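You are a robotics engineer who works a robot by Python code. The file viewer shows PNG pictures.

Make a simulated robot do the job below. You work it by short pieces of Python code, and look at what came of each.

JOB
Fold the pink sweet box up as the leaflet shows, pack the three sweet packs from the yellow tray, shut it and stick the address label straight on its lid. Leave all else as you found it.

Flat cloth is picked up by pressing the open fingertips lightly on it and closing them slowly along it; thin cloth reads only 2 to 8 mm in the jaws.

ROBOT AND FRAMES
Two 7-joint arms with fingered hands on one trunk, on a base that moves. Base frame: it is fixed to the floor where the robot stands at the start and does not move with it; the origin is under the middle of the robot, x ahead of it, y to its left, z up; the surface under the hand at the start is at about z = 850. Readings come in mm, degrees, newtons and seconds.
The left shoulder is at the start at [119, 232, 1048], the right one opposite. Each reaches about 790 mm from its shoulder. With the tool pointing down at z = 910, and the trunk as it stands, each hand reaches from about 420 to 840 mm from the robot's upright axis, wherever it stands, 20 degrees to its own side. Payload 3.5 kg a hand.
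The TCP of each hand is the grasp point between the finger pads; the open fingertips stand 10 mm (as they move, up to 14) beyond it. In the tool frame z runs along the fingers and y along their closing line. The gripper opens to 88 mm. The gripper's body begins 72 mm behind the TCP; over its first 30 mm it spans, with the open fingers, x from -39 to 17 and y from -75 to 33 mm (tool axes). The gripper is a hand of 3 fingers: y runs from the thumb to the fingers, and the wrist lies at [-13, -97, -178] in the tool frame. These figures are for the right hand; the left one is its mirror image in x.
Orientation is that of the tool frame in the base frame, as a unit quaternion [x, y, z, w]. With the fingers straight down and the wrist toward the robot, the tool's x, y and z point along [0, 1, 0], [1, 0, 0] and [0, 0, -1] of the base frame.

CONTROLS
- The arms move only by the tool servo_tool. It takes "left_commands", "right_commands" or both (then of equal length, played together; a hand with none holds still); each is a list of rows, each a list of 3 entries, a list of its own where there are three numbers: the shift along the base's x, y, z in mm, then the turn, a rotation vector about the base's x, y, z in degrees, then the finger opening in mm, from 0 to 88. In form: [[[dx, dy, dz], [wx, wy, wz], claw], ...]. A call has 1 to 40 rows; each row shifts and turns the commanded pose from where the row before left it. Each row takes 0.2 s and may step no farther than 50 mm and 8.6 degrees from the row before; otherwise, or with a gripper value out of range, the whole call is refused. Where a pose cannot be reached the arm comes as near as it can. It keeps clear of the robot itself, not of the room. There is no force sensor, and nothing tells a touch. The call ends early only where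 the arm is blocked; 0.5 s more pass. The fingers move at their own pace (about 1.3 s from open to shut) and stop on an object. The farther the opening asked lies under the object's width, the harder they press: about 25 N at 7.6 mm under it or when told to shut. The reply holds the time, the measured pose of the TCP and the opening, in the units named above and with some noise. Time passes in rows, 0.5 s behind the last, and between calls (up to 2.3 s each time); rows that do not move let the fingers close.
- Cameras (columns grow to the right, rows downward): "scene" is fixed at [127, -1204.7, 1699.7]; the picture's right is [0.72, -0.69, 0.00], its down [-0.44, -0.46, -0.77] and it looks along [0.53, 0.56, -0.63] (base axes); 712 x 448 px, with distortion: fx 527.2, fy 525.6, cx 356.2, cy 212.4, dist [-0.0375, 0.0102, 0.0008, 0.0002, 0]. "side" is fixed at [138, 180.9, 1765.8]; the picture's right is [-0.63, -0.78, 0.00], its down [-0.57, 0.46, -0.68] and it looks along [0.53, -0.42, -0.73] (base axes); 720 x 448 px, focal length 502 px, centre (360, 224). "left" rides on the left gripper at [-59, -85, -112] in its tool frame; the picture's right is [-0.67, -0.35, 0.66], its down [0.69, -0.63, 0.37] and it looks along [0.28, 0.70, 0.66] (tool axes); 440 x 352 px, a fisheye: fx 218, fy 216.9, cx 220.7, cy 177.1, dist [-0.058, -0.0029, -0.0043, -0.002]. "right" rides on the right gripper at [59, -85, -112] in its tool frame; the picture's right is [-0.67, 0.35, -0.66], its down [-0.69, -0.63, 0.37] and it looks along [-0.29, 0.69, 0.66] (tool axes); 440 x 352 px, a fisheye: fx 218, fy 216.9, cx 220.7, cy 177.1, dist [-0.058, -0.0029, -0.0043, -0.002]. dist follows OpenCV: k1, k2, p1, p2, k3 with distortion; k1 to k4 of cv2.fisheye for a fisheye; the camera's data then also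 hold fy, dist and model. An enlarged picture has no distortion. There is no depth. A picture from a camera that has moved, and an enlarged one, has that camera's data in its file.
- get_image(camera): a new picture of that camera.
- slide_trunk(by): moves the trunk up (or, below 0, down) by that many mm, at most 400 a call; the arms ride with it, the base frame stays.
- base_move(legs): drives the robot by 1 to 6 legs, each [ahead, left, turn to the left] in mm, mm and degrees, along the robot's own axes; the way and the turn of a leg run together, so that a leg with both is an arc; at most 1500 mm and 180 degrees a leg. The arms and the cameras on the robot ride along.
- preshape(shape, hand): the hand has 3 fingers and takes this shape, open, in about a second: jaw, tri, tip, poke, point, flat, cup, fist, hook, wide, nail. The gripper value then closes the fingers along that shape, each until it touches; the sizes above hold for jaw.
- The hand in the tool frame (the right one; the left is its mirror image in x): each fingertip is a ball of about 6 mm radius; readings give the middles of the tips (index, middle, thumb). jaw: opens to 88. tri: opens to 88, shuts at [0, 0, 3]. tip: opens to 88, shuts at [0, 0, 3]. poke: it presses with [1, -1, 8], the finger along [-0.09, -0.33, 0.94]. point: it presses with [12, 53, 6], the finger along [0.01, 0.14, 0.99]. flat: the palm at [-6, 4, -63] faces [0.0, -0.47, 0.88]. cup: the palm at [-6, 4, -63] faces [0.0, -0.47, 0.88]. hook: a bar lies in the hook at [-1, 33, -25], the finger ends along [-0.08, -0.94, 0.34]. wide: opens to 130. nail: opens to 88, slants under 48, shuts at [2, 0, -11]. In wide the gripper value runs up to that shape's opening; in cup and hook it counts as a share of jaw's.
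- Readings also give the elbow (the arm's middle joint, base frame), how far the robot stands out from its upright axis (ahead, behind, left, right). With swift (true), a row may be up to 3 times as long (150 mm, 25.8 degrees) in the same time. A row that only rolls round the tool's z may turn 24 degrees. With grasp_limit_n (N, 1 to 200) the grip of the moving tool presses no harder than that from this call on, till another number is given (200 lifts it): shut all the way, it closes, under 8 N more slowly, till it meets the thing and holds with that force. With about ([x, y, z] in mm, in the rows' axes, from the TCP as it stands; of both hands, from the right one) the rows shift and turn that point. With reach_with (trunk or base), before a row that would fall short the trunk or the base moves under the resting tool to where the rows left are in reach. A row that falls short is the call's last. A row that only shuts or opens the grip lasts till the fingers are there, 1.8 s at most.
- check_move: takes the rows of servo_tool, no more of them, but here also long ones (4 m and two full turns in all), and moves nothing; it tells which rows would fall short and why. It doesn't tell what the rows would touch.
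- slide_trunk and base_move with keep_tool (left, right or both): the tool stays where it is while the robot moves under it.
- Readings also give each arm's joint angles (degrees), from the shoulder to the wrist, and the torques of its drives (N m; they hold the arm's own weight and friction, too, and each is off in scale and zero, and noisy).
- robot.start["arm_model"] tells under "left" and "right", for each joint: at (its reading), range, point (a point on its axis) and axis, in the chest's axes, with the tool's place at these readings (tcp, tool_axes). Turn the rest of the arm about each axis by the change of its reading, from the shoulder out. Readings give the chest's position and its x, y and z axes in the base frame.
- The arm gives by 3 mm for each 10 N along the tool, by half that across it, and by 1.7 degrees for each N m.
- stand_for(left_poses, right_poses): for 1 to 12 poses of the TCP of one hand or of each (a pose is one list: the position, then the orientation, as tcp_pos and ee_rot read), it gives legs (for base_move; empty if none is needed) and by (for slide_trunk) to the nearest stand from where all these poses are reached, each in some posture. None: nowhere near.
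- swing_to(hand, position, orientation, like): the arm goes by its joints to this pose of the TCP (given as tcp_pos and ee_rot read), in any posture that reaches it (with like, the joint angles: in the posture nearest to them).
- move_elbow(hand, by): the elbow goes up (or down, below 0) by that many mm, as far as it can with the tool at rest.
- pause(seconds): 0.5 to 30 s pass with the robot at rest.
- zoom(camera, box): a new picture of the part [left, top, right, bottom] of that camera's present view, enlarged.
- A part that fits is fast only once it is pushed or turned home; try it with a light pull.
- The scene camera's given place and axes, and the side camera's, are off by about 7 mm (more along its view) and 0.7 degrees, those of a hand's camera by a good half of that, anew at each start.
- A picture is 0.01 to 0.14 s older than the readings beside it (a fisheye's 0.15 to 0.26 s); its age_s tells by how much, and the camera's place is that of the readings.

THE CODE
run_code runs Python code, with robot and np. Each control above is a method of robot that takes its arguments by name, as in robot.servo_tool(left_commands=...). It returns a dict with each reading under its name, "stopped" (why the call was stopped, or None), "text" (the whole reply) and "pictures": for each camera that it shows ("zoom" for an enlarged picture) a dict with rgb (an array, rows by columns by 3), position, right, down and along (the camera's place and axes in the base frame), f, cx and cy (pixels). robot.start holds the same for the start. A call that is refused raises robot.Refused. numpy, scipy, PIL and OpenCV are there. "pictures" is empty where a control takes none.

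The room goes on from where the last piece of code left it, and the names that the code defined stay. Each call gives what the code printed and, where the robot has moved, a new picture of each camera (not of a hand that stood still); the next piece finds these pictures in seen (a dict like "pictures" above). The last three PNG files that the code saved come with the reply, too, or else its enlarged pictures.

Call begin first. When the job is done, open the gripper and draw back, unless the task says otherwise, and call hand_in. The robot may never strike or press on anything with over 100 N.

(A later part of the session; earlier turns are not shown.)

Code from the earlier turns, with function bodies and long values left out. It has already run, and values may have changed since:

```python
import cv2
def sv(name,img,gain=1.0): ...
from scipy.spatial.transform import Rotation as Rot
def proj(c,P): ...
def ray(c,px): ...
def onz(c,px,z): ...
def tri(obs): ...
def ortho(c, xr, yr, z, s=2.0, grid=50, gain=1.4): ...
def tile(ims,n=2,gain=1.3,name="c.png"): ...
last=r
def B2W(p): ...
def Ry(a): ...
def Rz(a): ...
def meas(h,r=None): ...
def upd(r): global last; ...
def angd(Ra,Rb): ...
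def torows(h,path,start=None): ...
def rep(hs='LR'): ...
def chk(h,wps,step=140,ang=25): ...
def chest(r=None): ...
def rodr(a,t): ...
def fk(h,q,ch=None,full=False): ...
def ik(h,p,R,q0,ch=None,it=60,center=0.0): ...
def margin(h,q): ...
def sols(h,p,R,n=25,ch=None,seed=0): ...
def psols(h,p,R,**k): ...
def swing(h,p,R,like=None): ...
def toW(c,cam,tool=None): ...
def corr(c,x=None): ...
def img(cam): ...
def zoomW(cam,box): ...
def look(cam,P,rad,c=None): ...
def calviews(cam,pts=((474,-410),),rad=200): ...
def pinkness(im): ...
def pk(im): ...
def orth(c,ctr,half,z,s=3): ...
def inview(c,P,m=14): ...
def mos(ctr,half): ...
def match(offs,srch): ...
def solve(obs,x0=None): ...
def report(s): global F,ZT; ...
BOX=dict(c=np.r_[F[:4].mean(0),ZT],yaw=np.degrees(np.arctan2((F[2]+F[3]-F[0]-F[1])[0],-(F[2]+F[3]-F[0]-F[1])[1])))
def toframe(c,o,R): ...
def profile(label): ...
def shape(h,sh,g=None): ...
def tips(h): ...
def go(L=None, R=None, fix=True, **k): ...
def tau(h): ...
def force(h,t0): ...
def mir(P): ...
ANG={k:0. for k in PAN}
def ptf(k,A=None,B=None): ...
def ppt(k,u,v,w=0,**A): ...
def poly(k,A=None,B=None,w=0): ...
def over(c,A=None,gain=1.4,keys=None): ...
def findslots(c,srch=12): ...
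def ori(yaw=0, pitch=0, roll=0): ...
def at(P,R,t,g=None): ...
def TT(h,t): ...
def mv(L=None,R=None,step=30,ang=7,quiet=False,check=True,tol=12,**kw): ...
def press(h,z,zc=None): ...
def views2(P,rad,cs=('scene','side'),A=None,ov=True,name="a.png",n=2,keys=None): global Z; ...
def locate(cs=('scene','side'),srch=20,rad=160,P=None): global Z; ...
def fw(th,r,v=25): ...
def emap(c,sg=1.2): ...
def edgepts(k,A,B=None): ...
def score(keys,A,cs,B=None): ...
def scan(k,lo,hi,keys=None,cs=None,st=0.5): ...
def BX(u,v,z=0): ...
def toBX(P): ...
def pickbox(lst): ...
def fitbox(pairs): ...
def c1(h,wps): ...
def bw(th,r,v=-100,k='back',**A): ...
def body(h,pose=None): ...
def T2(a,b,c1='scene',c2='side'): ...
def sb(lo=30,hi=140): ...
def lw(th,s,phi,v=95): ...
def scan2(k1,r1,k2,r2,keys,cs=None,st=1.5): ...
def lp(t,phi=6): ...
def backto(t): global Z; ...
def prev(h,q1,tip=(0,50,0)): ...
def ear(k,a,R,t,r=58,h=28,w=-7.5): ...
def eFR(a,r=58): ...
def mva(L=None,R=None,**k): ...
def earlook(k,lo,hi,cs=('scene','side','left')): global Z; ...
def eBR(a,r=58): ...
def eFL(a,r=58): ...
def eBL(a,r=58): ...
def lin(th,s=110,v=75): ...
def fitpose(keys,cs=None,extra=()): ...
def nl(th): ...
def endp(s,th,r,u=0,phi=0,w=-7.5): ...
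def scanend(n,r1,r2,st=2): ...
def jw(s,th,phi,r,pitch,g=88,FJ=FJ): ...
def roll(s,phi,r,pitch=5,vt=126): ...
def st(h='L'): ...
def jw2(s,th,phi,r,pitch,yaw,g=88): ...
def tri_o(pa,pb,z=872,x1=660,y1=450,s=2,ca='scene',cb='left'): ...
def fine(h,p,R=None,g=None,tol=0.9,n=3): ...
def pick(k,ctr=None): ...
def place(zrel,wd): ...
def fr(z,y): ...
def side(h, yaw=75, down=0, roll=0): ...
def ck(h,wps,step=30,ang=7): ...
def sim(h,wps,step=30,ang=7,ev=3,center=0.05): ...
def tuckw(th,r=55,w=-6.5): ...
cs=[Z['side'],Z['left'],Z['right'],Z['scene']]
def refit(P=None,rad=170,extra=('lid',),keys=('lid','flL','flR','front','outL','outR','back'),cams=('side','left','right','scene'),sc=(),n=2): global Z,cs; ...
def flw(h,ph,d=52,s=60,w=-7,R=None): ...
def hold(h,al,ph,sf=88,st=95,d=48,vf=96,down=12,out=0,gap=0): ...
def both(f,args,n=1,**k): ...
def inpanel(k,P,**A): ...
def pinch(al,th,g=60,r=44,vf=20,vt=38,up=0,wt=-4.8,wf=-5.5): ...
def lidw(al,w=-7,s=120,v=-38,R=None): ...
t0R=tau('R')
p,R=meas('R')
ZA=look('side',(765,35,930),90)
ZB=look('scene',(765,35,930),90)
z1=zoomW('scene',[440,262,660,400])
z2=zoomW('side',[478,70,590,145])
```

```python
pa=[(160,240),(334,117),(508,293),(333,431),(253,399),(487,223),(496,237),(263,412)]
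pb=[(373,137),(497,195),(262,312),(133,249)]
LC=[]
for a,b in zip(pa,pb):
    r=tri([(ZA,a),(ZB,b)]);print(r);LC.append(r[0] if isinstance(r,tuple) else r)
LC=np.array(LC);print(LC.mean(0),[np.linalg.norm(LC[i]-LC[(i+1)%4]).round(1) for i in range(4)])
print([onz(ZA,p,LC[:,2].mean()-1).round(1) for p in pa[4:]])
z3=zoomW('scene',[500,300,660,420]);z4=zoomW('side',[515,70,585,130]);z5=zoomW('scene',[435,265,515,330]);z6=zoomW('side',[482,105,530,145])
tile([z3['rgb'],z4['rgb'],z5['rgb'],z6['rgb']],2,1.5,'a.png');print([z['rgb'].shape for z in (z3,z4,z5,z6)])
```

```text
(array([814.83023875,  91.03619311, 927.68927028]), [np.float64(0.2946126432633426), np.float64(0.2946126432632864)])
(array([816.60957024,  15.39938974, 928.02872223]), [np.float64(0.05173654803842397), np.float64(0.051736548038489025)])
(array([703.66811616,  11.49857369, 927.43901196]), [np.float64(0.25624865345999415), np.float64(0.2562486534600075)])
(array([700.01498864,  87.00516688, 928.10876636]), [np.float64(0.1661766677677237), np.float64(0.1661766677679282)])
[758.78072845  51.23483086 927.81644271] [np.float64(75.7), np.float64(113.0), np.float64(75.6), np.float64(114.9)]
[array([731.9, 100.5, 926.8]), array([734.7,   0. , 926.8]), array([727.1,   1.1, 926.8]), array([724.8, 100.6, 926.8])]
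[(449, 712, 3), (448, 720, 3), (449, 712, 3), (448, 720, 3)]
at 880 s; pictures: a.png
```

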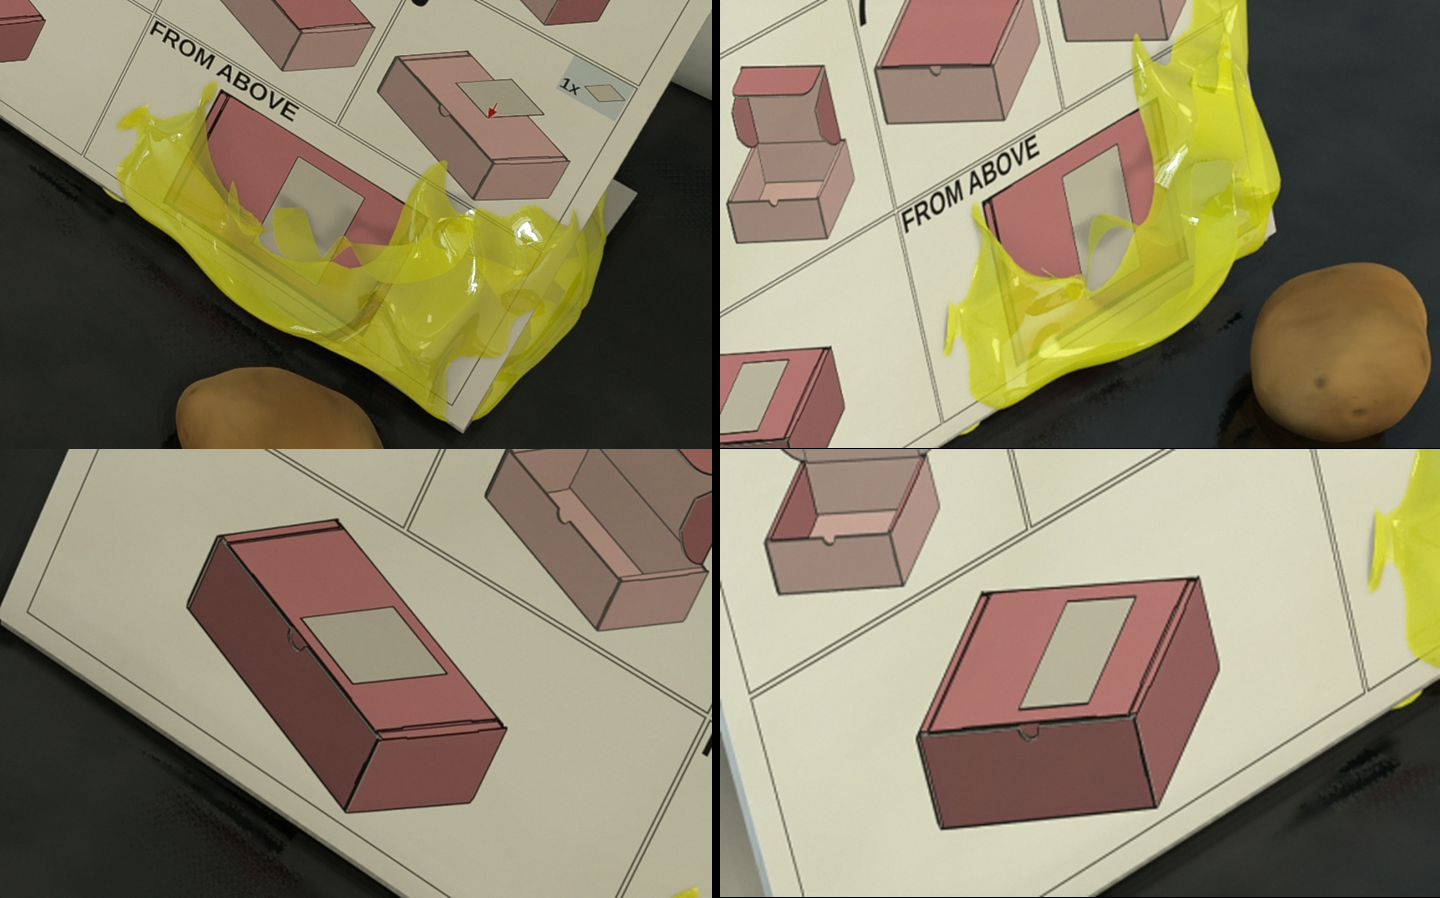

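```python
dst=np.float32([(-75.5,119),(-75.5,-119),(75.5,-119),(75.5,119)])
for src,lab in (([(918,734),(1135,714),(1198,577),(982,592)],[(1019,709),(1089,703),(1136,597),(1066,602)]),([(217,536),(380,740),(507,728),(338,519)],[(301,617),(355,684),(447,674),(393,606)])):
    H=cv2.getPerspectiveTransform(np.float32(src),dst);Q=cv2.perspectiveTransform(np.float32([lab]),H)[0];print(Q.round(1).tolist(),Q.mean(0))
print('label yaw',np.degrees(np.arctan2(*( (LC[0]+LC[1]-LC[2]-LC[3])[[1,0]]))))
print(chest())
```

```text
[[-57.70000076293945, 18.5], [-58.0, -58.900001525878906], [57.900001525878906, -57.20000076293945], [57.900001525878906, 20.399999618530273]] [  0.02325153 -19.307434  ]
[[-53.5, 21.200000762939453], [-53.099998474121094, -56.599998474121094], [57.79999923706055, -56.400001525878906], [58.79999923706055, 21.0]] [  2.482216 -17.69265 ]
label yaw 1.9945735129971829
(array([ -36.68797471, -153.70228532, 1130.8       ]), array([[ 9.86763672e-01,  3.75993767e-03,  1.61882224e-01],
       [-3.60359401e-03,  1.00002661e+00, -8.69283938e-04],
       [-1.61800000e-01,  3.00000000e-04,  9.86800000e-01]]))
at 880 s; pictures: none, as the robot has not moved
```

```python
def rlab(yaw,down=0):
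    a,d=np.radians([yaw,down]);return fr((np.cos(a)*np.cos(d),np.sin(a)*np.cos(d),-np.sin(d)),(0,0,-1))
LN=(LC[2]+LC[3])/2;LD=Rz(2.0)@np.array([1.,0,0]);print(LN)
PG=LN+LD*7+[0,0,-0.7]
psols('L',PG,rlab(2));print()
psols('L',BX(-48,-18.5,105),rlab(BOX['yaw'],15));print()
psols('L',PG+[-120,30,120],rlab(2));print(last['left_joint angles'])
wl=[((520,100,1080),side('L',40,25,0),30),((580,80,1060),side('L',0,10,0)),(PG+[-90,20,110],rlab(2)),(PG+[-35,0,0],rlab(2)),(PG,rlab(2))]
ck('L',wl);sim('L',wl)
```

```text
[701.8415524   49.25187029 927.77388916]
L [  66.   33.  -42.   65.   40.  -64. -116.] marg 56.0 elbow [ 282.  172. 1012.] wrist [ 531.   31. 1024.]
L [ 102.   39. -118.   65.   56.  -35.  -77.] marg 29.0 elbow [ 315.  152. 1169.] wrist [ 531.   31. 1024.]
L [  93.   42. -100.   65. -147.   43.   71.] marg 17.0 elbow [ 310.  174. 1137.] wrist [ 532.   31. 1024.]
L [ 63.  -8.  34.  65. 142.  65. -25.] marg 15.0 elbow [253.   3. 959.] wrist [ 532.   31. 1024.]
L [104. -17. 122.  65. -37. -36. 132.] marg 6.0 elbow [ 278.  -77. 1106.] wrist [ 532.   31. 1024.]
L [ 93. -20. 100.  65. 126.  45. -56.] marg 3.0 elbow [ 268.  -77. 1063.] wrist [ 532.   31. 1024.]
L [ 113.   30. -145.   65.   53.  -22.  -55.] marg 2.0 elbow [ 318.   97. 1205.] wrist [ 531.   31. 1024.]

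L [ 101.   21.  -84.  104.   88. -108.  -39.] marg 40.0 elbow [ 323.   52. 1154.] wrist [ 283. -227. 1100.]
L [ 125.   19. -106.  104. -133.   77.   98.] marg 31.0 elbow [ 293.    8. 1264.] wrist [ 283. -227. 1100.]
L [  63.    2.  -48.  103.   73. -152.  -50.] marg 12.0 elbow [257.  21. 958.] wrist [ 283. -227. 1100.]
L [ 49. -14. -36. 103. 103. 149. -18.] marg 9.0 elbow [186. -34. 910.] wrist [ 283. -227. 1099.]
L [  46.  -17.  -33.  102.   37. -145.  -85.] marg 6.0 elbow [170. -48. 906.] wrist [ 283. -227. 1099.]

L [  54.   41.  -21.  107.   58. -105. -105.] marg 37.0 elbow [240. 234. 992.] wrist [ 412.   61. 1144.]
L [ 115.   68. -111.  108.   61.  -58.  -72.] marg 36.0 elbow [ 238.  260. 1256.] wrist [ 411.   61. 1144.]
L [ 53.  -3.  17. 107. 132. 114. -42.] marg 20.0 elbow [231.  38. 922.] wrist [ 412.   61. 1144.]
L [ 100.   70.  -91.  109. -153.   67.   65.] marg 11.0 elbow [ 239.  281. 1211.] wrist [ 412.   61. 1144.]
L [ 138.   54. -145.  107.   51.  -38.  -51.] marg 2.0 elbow [ 237.  183. 1336.] wrist [ 411.   60. 1144.]
L [136. -21. 142. 107. -30. -55. 114.] marg 2.0 elbow [ 220. -136. 1228.] wrist [ 412.   61. 1144.]
[76.3, 101.1, -51.7, 130.9, 86.8, -63.2, 71.7]
L 39 left hand would fall short: row 28, 29, 30, 31, 32, 33, 34, 35, 36, 37 (row 28: the arm would meet the robot's body; short by 4.0 mm and 7.0 degrees; another posture of the arm reaches the last pose; with reach_with the robot looks for a place from which the r
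0 [ 75. 100. -52. 130.  83. -61.  79.] 0.0 [  96.  365. 1215.]
3 [ 71.  99. -52. 129.  71. -54. 101.] 0.0 [ 100.  366. 1206.]
6 [ 66.  96. -50. 128.  58. -54. 127.] 0.0 [ 111.  366. 1191.]
9 [ 62.  91. -48. 127.  48. -59. 153.] 0.0 [ 129.  363. 1166.]
12 [ 52.  75. -35. 125.  43. -79. 170.] 0.001 [ 165.  346. 1094.]
15 [  46.   44.  -24.  120.   25. -105.  170.] 0.001 [207. 257. 970.]
18 [  47.   21.  -20.  106.   -3. -108.  170.] 0.001 [223. 150. 919.]
21 [  47.    5.   -5.  104.   -8. -103.  170.] 0.001 [218.  76. 905.]
24 [ 52.  -9.  11. 102. -11. -97. 170.] 0.001 [217.   6. 918.]
27 [ 60. -21.  31. 101. -11. -93. 170.] 0.001 [219. -52. 951.]
30 [ 71. -21.  50. 101.  -7. -91. 170.] 0.289 [242. -60. 988.]
33 [ 71. -21.  56.  93.  -7. -81. 170.] 0.323 [242. -58. 986.]
36 [ 68. -21.  57.  78. -11. -64. 170.] 0.141 [236. -54. 974.]
38 [ 75. -18.  64.  65. -17. -57. 170.] 0.001 [ 257.  -49. 1000.]
at 880 s; pictures: scene, side
```

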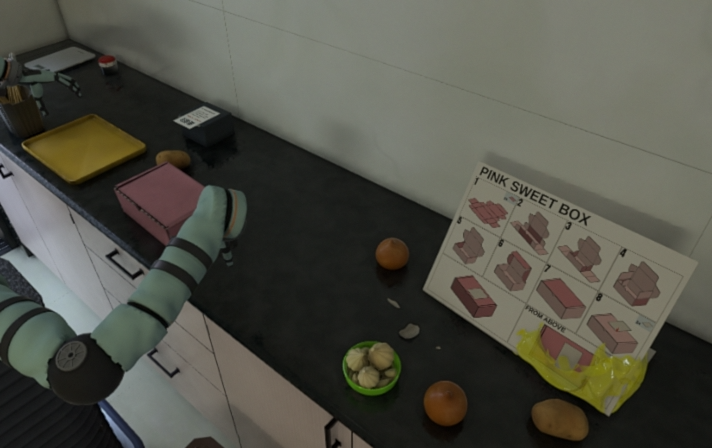

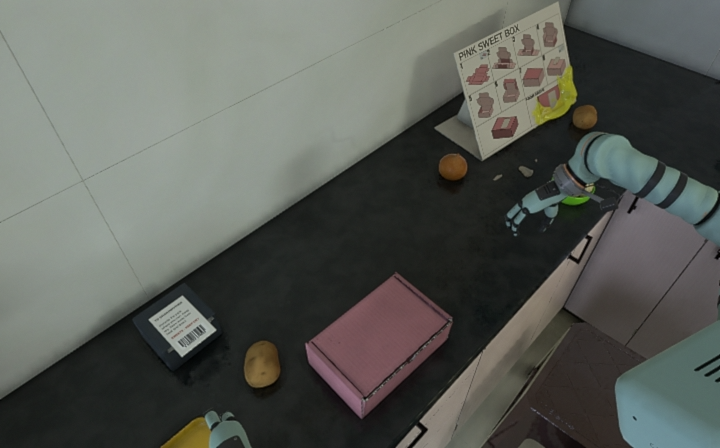

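```python
p1=PG+[-130,40,130]
q1,e=ik('L',p1,rlab(2),[85,70,-70,110,65,-70,-85]);print(q1.round(0),e);prev('L',q1,(0,0,0))
try:
    swing('L',p1,rlab(2),q1)
except robot.Refused as ex: print(ex)
print(B2W(last['left_elbow']))
wl=[(PG+[-90,20,50],rlab(2),30),(PG+[-35,0,0],rlab(2)),(PG,rlab(2))]
ck('L',wl)
```

```text
[ 86.  71. -71. 111.  66. -76. -84.] 9.9077621351307e-06
[ 427.  121. 1084.] [  93.  365. 1218.]
[ 450.  133. 1071.] [ 117.  360. 1208.]
[ 476.  141. 1063.] [ 141.  353. 1199.]
[ 504.  142. 1060.] [ 165.  343. 1191.]
[ 531.  135. 1060.] [ 187.  331. 1183.]
[ 557.  116. 1060.] [ 209.  317. 1177.]
[ 579.   89. 1057.] [ 229.  300. 1171.]
L pos [ 579.1   88.6 1056.6] err [ 0.3 -0.9 -0.5] rerr [ 0.3 -0.1 -0.1] w 74.3 q [86.5, 72.0, -71.1, 112.4, 66.2, -76.9, -83.3]
[ 231.90382879  302.57948409 1174.        ]
L 9 every row is in reach
at 883 s; pictures: scene, left, side
```

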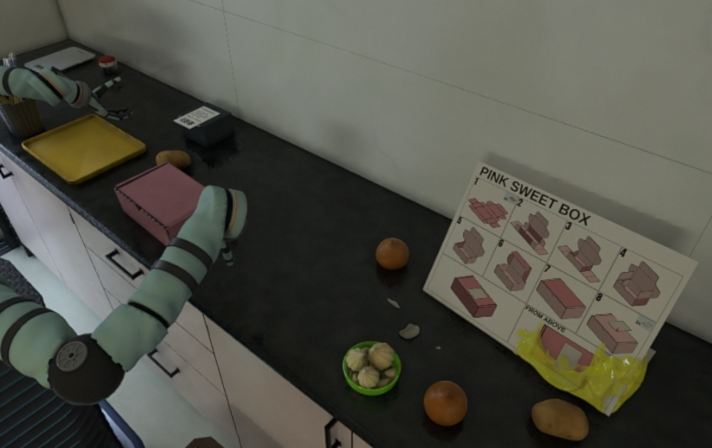

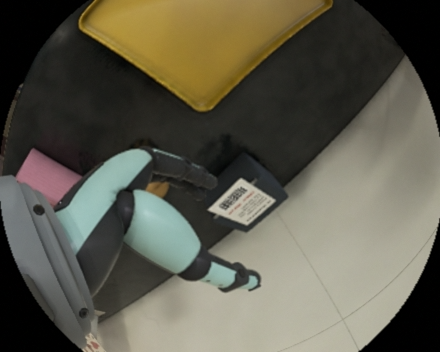

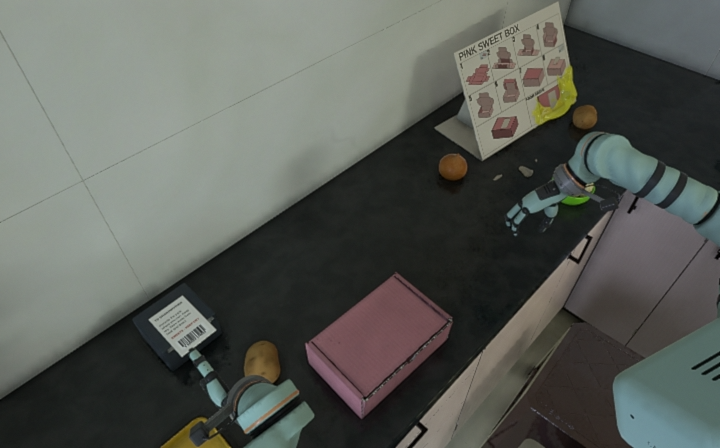

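```python
RLB=rlab(2)
go(L=[(PG+[-80,20,60],RLB,22),(PG+[-45,5,10],RLB),(PG-LD*28,RLB)],step=20)
print(tips('L').round(1),B2W(last['left_elbow']))
upd(robot.pause(seconds=0.5))
Zs={c:look(c,PG,r) for c,r in (('scene',70),('side',70),('left',70))}
ims=[]
for c in Zs.values():
    im=np.ascontiguousarray(np.clip(c['rgb']*1.5,0,255).astype(np.uint8))
    for P in tips('L'): cv2.drawMarker(im,tuple(int(round(x)) for x in proj(c,P)[0]),(255,0,0),cv2.MARKER_CROSS,9,1)
    for P in LC: cv2.drawMarker(im,tuple(int(round(x)) for x in proj(c,P)[0]),(0,255,0),cv2.MARKER_CROSS,9,1)
    ims.append(im)
tile(ims,2,1,'a.png')
```

```text
L pos [681.3  48.8 926.4] err [ 0.4  0.3 -0.7] rerr [-0.1 -0.2 -0. ] w 22.5 q [79.1, 47.5, -75.5, 77.8, 47.6, -58.5, -90.2]
[[683.9  53.3 910. ]
 [684.4  40.  909.9]
 [683.   48.9 944.5]] [ 291.04490224  216.77148078 1087.4       ]
at 887 s; pictures: scene, left, side, a.png
```

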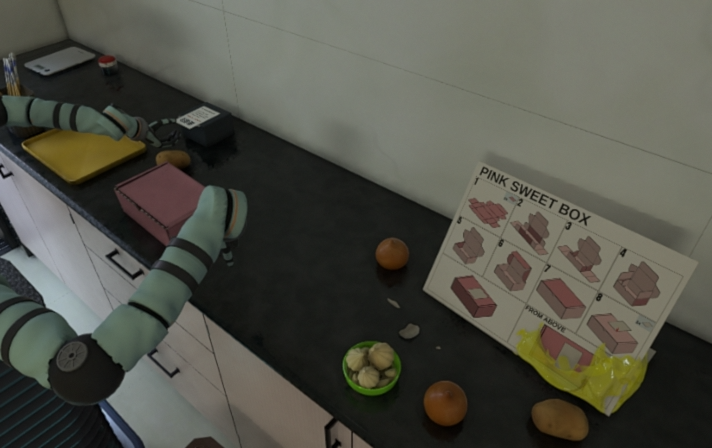

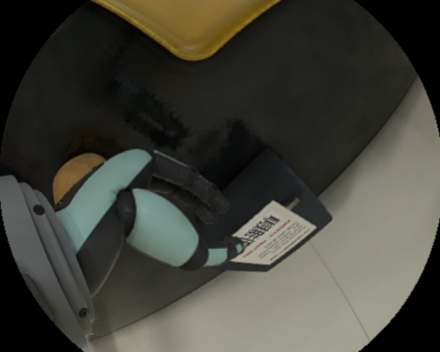

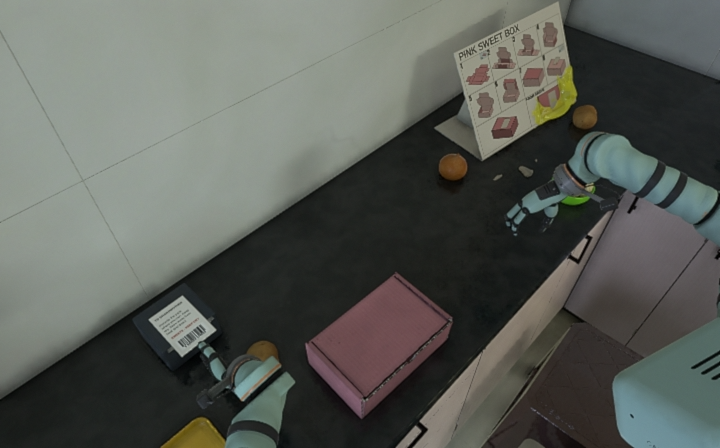

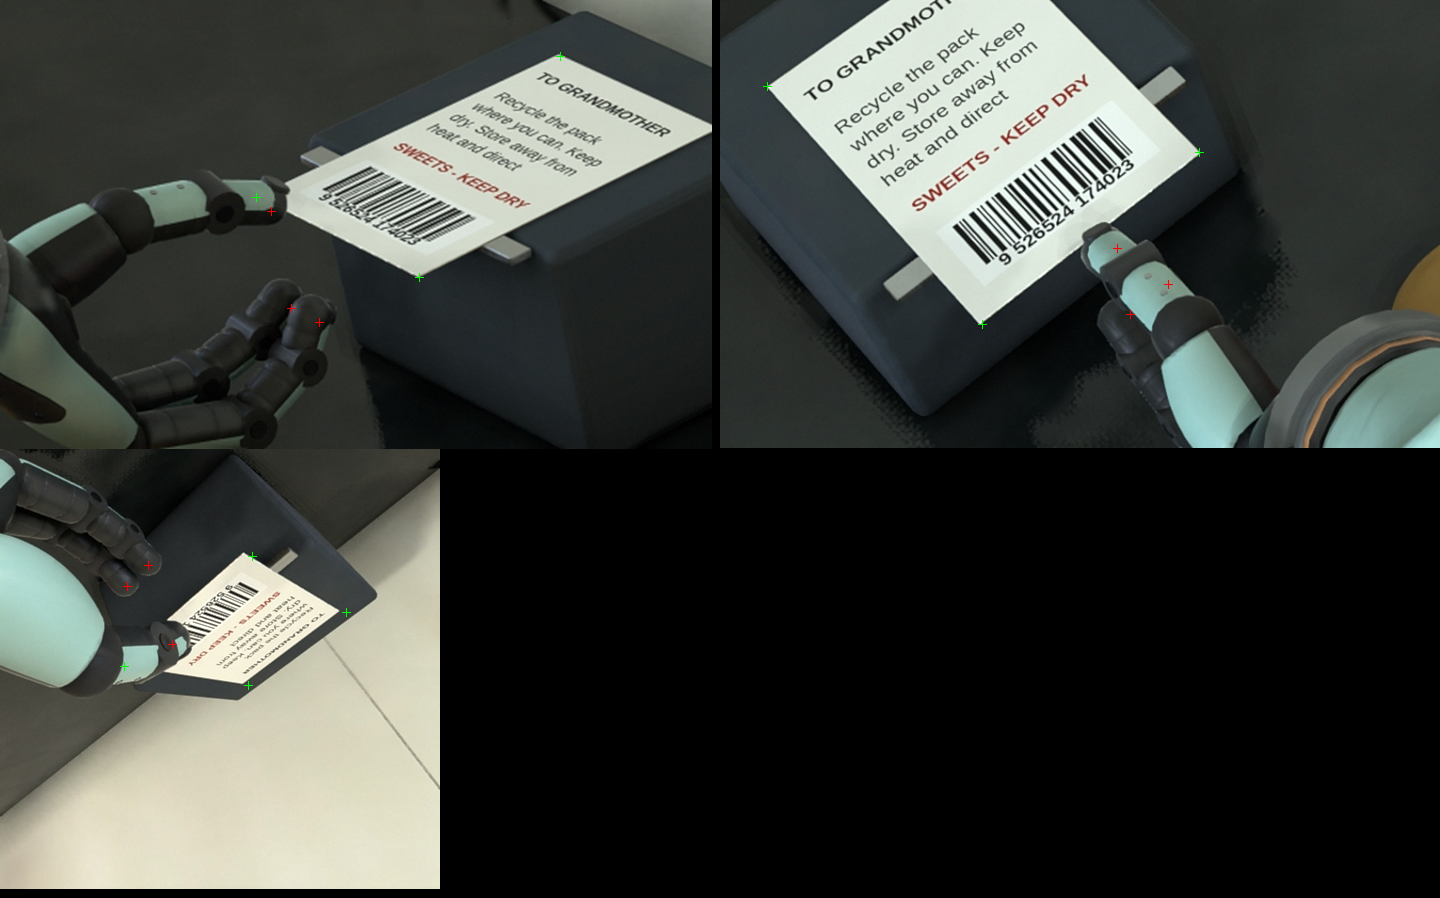

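```python
cz=look('left',LC.mean(0)+[-25,0,0],62)
im=np.ascontiguousarray(cv2.resize(cz['rgb'],None,fx=2,fy=2,interpolation=cv2.INTER_CUBIC));sv('a.png',im,1.2)
print(cz['rgb'].shape,[proj(cz,P)[0].round(0)*2 for P in LC])
```

```text
(440, 440, 3) [array([682., 308.]), array([426., 498.]), array([104., 448.]), array([436., 162.])]
at 887 s; pictures: a.png
```

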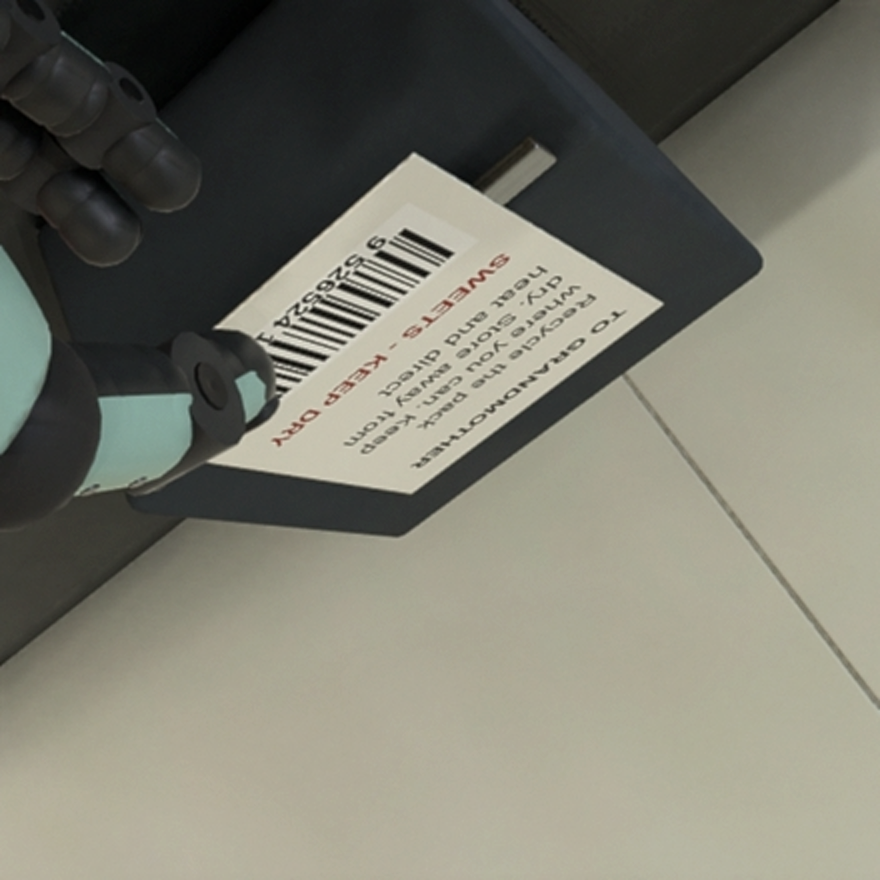

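```python
from scipy.optimize import least_squares
LM=np.array([(57,38,0),(57,-38,0),(-57,-38,0),(-57,38,0)],float)
obs={0:(664,303),1:(412,494),3:(414,152)}
def res(x): 
    P=LM@Rz(x[3]).T+x[:3]
    return np.concatenate([proj(cz,P[i])[0]-(np.array(o)-0.5)/2 for i,o in obs.items()])
r=least_squares(res,np.r_[LC.mean(0),2.0]);print(r.x.round(1),r.fun.round(1),LC.mean(0).round(1))
r2=least_squares(lambda x:res(np.r_[x,2.0]),LC.mean(0));print(r2.x.round(1),r2.fun.round(1))
print([ (proj(cz,t)[0]*2).round(0) for t in tips('L')])
for i,a,b in ((0,pa[0],pb[0]),(1,pa[1],pb[1]),(3,pa[3],pb[3])): print(tri([(cz,(np.array(obs[i])-0.5)/2),(ZA,a),(ZB,b)]))
```

```text
[756.9  49.2 925.3   1.8] [ 0.4  0.1 -0.5 -0.4  0.   0.2] [758.8  51.2 927.8]
[756.9  49.3 925.4] [ 0.9 -0.3  0.1 -0.6 -0.7  0.6]
[array([164., 186.]), array([110., 238.]), array([228., 390.])]
(array([814.73131834,  90.20815107, 926.4893261 ]), [np.float64(2.386796247749407), np.float64(0.9578719245046833), np.float64(1.6212161739973483)])
(array([816.10162277,  14.49498251, 927.17691279]), [np.float64(2.330362704653741), np.float64(1.2213669412960027), np.float64(1.271902502964979)])
(array([699.61977977,  86.48474893, 927.03456327]), [np.float64(2.160880839869291), np.float64(0.8942055193660166), np.float64(1.3732984373952972)])
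at 887 s; pictures: none, as the robot has not moved
```

```python
PG=np.array([707.3,47.8,925.3])
mva(L=[(PG-LD*14,RLB),(PG,RLB)],step=7)
fine('L',PG,RLB,tol=0.7,n=3)
mv(L=[(None,None,8,1)],quiet=True);rep('L')
mv(L=[(None,None,0,1)],grasp_limit_n=20);upd(robot.pause(seconds=1.5));rep('L');print(last['left_fingertips'])
Zs={c:look(c,PG+[35,0,0],r) for c,r in (('scene',75),('side',80),('left',62))}
tile([c['rgb'] for c in Zs.values()],2,1.5,'a.png')
```

```text
L pos [707.9  49.7 925.8] err [0.6 1.9 0.5] rerr [0.3 0.  0. ] w 22.5 q [80.9, 43.4, -76.2, 68.3, 50.0, -54.1, -96.4]
L pos [707.6  46.9 925.3] err [ 0.3 -0.9  0. ] rerr [-0.1 -0.2 -0.3] w 22.5 q [80.8, 43.3, -76.1, 68.3, 49.6, -53.4, -96.7]
L pos [707.7  46.8 925.3] err [ 0.4 -1.   0. ] rerr [-0.  -0.1 -0.3] w 8.9 q [80.8, 43.3, -76.1, 68.3, 49.6, -53.3, -96.7]
L pos [707.7  46.9 925.4] err [ 0.4 -0.9  0.1] rerr [-0.  -0.1 -0.4] w 0.3 q [80.8, 43.3, -76.1, 68.3, 49.6, -53.4, -96.7]
L pos [707.7  46.8 925.4] err [ 0.4 -1.   0.1] rerr [-0.1 -0.2 -0.6] w 0.0 q [80.8, 43.3, -76.1, 68.3, 49.6, -53.3, -96.7]
[[-3.8, 3.9, 1.8], [9.3, 4.1, 3.3], [0.0, -3.3, 1.2]]
at 894 s; pictures: scene, left, side, a.png
```

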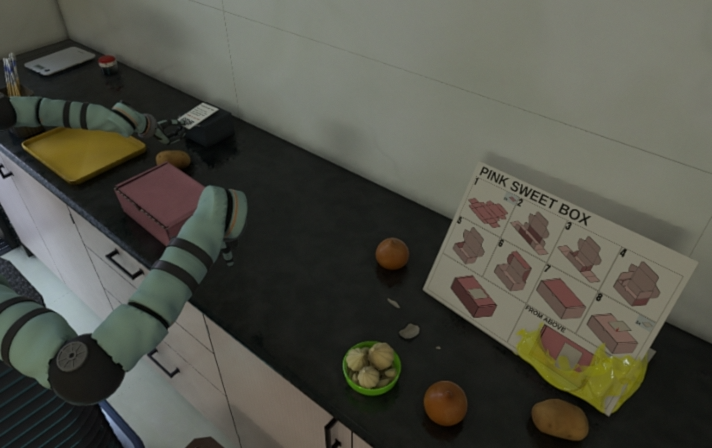

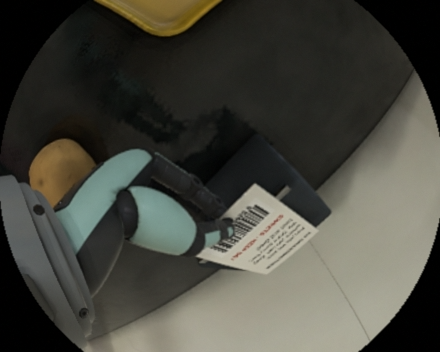

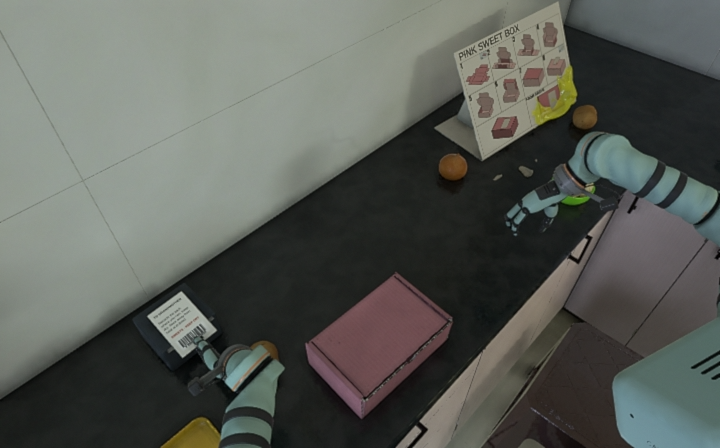

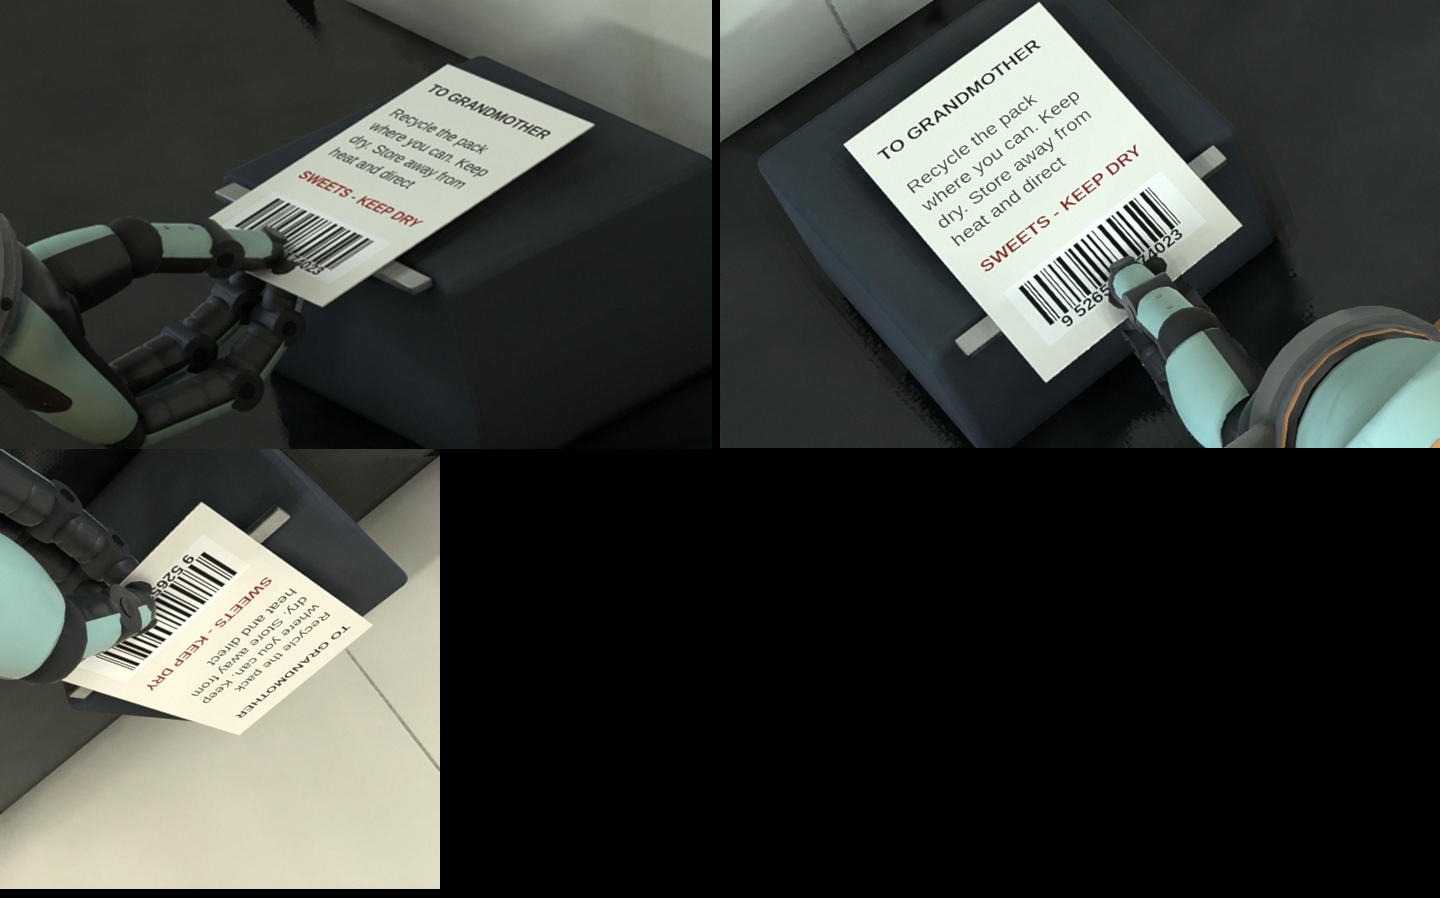

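```python
p,R=meas('L')
mva(L=[(p+[-3,0,10],R),(p+[-15,0,35],R),(p+[-70,0,80],R)],step=8)
upd(robot.pause(seconds=1));print(last['left_fingertips'])
p,R=meas('L');Pc=p+R@np.array([0,-8,50])
Zs={c:look(c,Pc,r) for c,r in (('scene',75),('side',80),('left',70))}
tile([c['rgb'] for c in Zs.values()],2,1.5,'a.png')
```

```text
L pos [ 636.7   47.1 1006.2] err [-1.   0.3  0.8] rerr [ 0.1 -0.   0.1] w 0.0 q [84.3, 57.3, -72.9, 95.8, 58.2, -72.0, -85.7]
[[-3.8, 3.9, 1.8], [9.3, 4.1, 3.3], [0.0, -3.3, 1.2]]
at 898 s; pictures: scene, left, side, a.png
```

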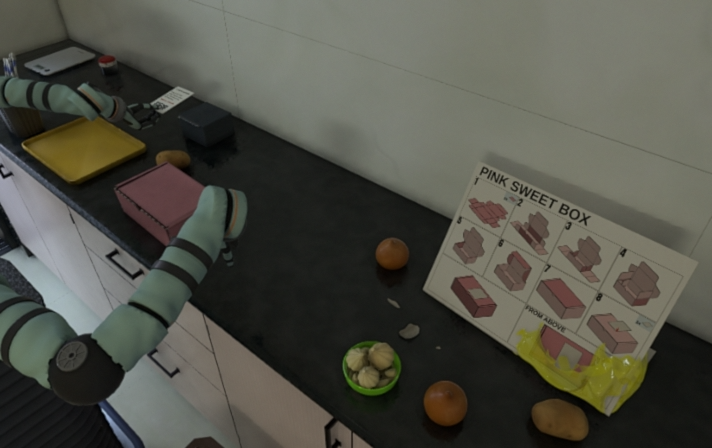

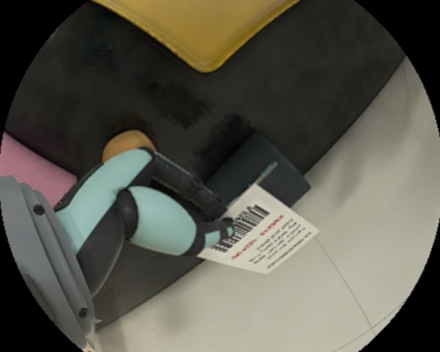

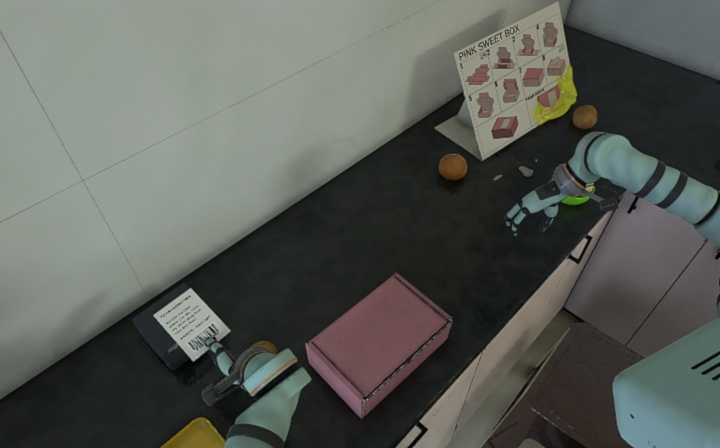

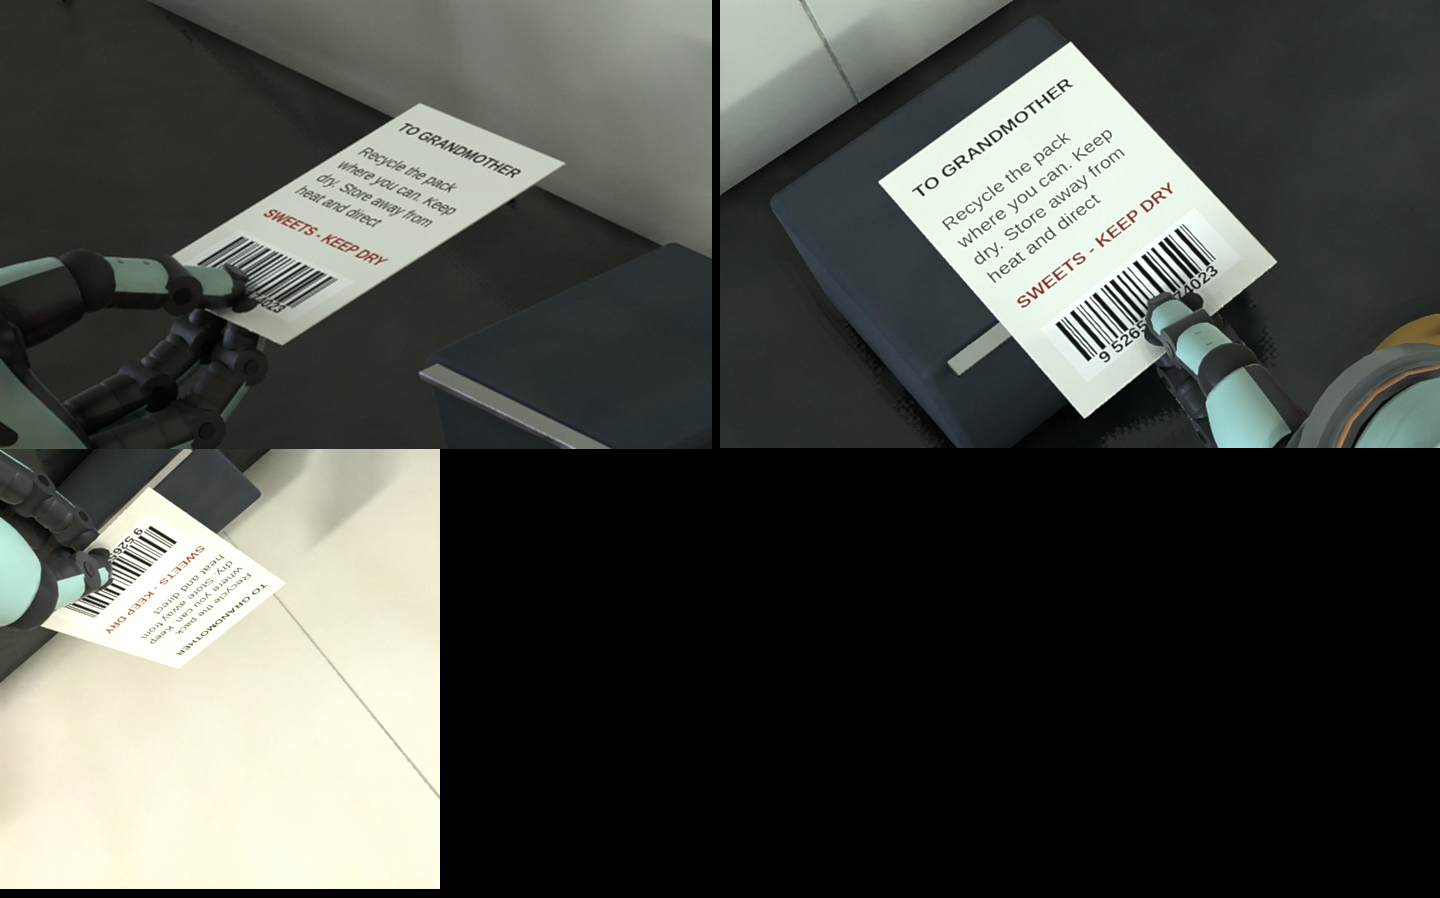

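```python
def fitlab(obs,x0):
    def res(x):
        P=LM@Rot.from_rotvec(np.radians(x[3:])).as_matrix().T+x[:3]
        return np.concatenate([proj(c,P[i])[0]-np.array(o) for c,d in obs for i,o in d.items()])
    r=least_squares(res,x0);print('res',r.fun.round(1));return r.x[:3],Rot.from_rotvec(np.radians(r.x[3:])).as_matrix()
o1=(Zs['scene'],{0:(419,102),1:(566,163),2:(281,345)});o2=(Zs['side'],{0:(159,182),1:(352,41),2:(558,262),3:(365,419)});o3=(Zs['left'],{0:(285,583-449),1:(179,668-449),3:(149,487-449)})
p,R=meas('L')
for obs in ([o1,o2],[o3]):
    lp,lR=fitlab(obs,np.r_[Pc,0,-10,2]);print(lp.round(1),Rot.from_matrix(lR).as_euler('ZYX',degrees=True).round(1),'in tool',(R.T@(lp-p)).round(1))
lp,lR=fitlab([o1,o2],np.r_[Pc,0,-10,2])
LT=R.T@(lp+[-1.5,-2,-2.2]-p);LRT=R.T@lR;print(LT.round(1),LRT.round(3))
```

```text
res [ 0.4  0.4 -0.4 -0.1 -0.3  0.  -0.3 -0.7 -0.7  0.5  0.3  0.3  0.4 -0.5]
[ 686.4   49.4 1015.8] [ 1.9 -8.6 -1.5] in tool [-1.  -9.7 49.7]
res [ 0.  0.  0.  0. -0. -0.]
[ 687.5   48.2 1010.5] [ 1.7 -8.4 -1.9] in tool [ 0.2 -4.4 50.8]
res [ 0.4  0.4 -0.4 -0.1 -0.3  0.  -0.3 -0.7 -0.7  0.5  0.3  0.3  0.4 -0.5]
[ 0.9 -7.5 48.2] [[-0.005 -1.    -0.025]
 [-0.15   0.025 -0.988]
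 [ 0.989 -0.001 -0.15 ]]
at 898 s; pictures: none, as the robot has not moved
```

```python
c=Zs['scene'];p,R=meas('L')
for px in ((253,370),(208,433),(178,295),(93,280)):
    o,d=ray(c,px);x0=17 if px[1]>350 else 7
    t=(x0-(R[:,0]@(o-p)))/(R[:,0]@d);print(px,(R.T@(o+t*d-p)).round(1))
cb=look('side',BX(0,0,77),150)
o=ortho(cb,(380,580),(-340,-65),932.5,4,20,1.5);sv('a.png',o)
print(BOX)
```

```text
(253, 370) [17.  13.5 -6.6]
(208, 433) [ 17.   26.9 -26.7]
(178, 295) [  7.  -14.2 -18.9]
(93, 280) [  7.  -29.7 -44.3]
{'c': array([ 478.20049589, -202.43275722,  854.        ]), 'yaw': np.float64(-1.841035029908368)}
at 898 s; pictures: a.png
```

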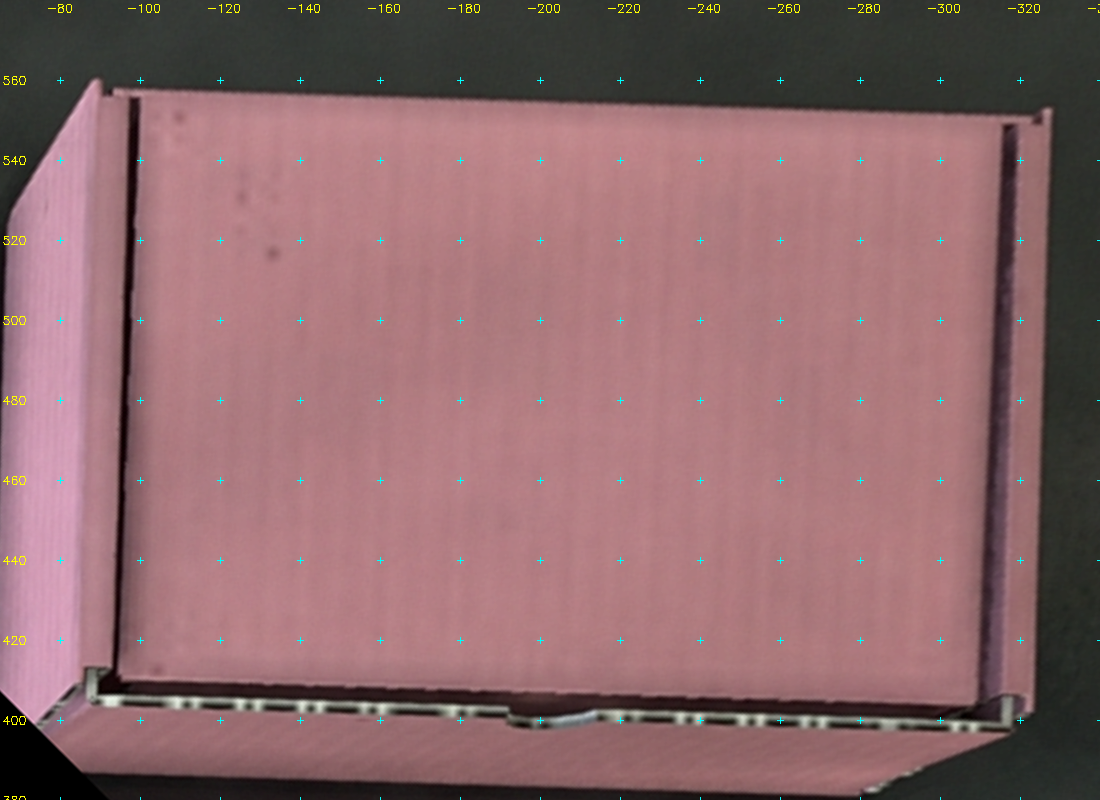

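```python
BOX['c'][:2]=(478.2,-204.3);BOX['yaw']=-1.75
ZL=76.0   # lid top, box frame
def labpose(sig,h=0,uf=59,v=-18.5,dyaw=0):
    Rl=Rz(BOX['yaw']+dyaw)@Ry(sig)
    cen=BX(uf,v,ZL+h)-Rl@np.array([57,0,0.])
    R=Rl@LRT.T;return (cen-R@LT,R)
w=labpose(15,15);print(toBX(w[0]).round(1),body('L',w))
wl=[((560,0,1040),rlab(0,10)),labpose(15,60),w]
ck('L',wl+[labpose(15,0)]);sim('L',wl)
go(L=wl,step=20,ang=5)
upd(robot.pause(seconds=0.7))
p,R=meas('L');Pc=p+R@LT
Zs={c:look(c,Pc+[0,0,-15],r) for c,r in (('scene',110),('side',120),('left',90),('right',120))}
tile([c['rgb'] for c in Zs.values()],2,1.5,'a.png')
```

```text
[-43.2 -17.3 118.3] {'cam': ([-116.0, 46.0, 254.0], 25), 'flange': ([-133.0, -32.0, 217.0], 44), 'wrist': ([-168.0, -33.0, 278.0], 48)}
L 16 every row is in reach
0 [ 86.  57. -73.  98.  63. -76. -85.] 0.0 [ 274.  249. 1141.]
3 [ 93.  58. -73. 108.  80. -89. -78.] 0.0 [ 275.  245. 1173.]
6 [ 98.  49. -76. 109.  89. -99. -65.] 0.0 [ 300.  193. 1184.]
9 [ 105.   37.  -78.  106.   98. -104.  -55.] 0.0 [ 317.  127. 1197.]
12 [ 110.   24.  -79.   99.  105. -106.  -49.] 0.0 [ 318.   54. 1206.]
14 [ 105.   22.  -82.   99.   99. -104.  -48.] 0.0 [ 322.   52. 1176.]
L pos [ 435.7 -220.9  973.5] err [ 1.2 -0.7  0.2] rerr [0.  0.1 0.3] w 0.0 q [106.3, 22.7, -82.5, 100.6, 99.2, -103.2, -47.4]
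at 904 s; pictures: scene, left, side, a.png
```

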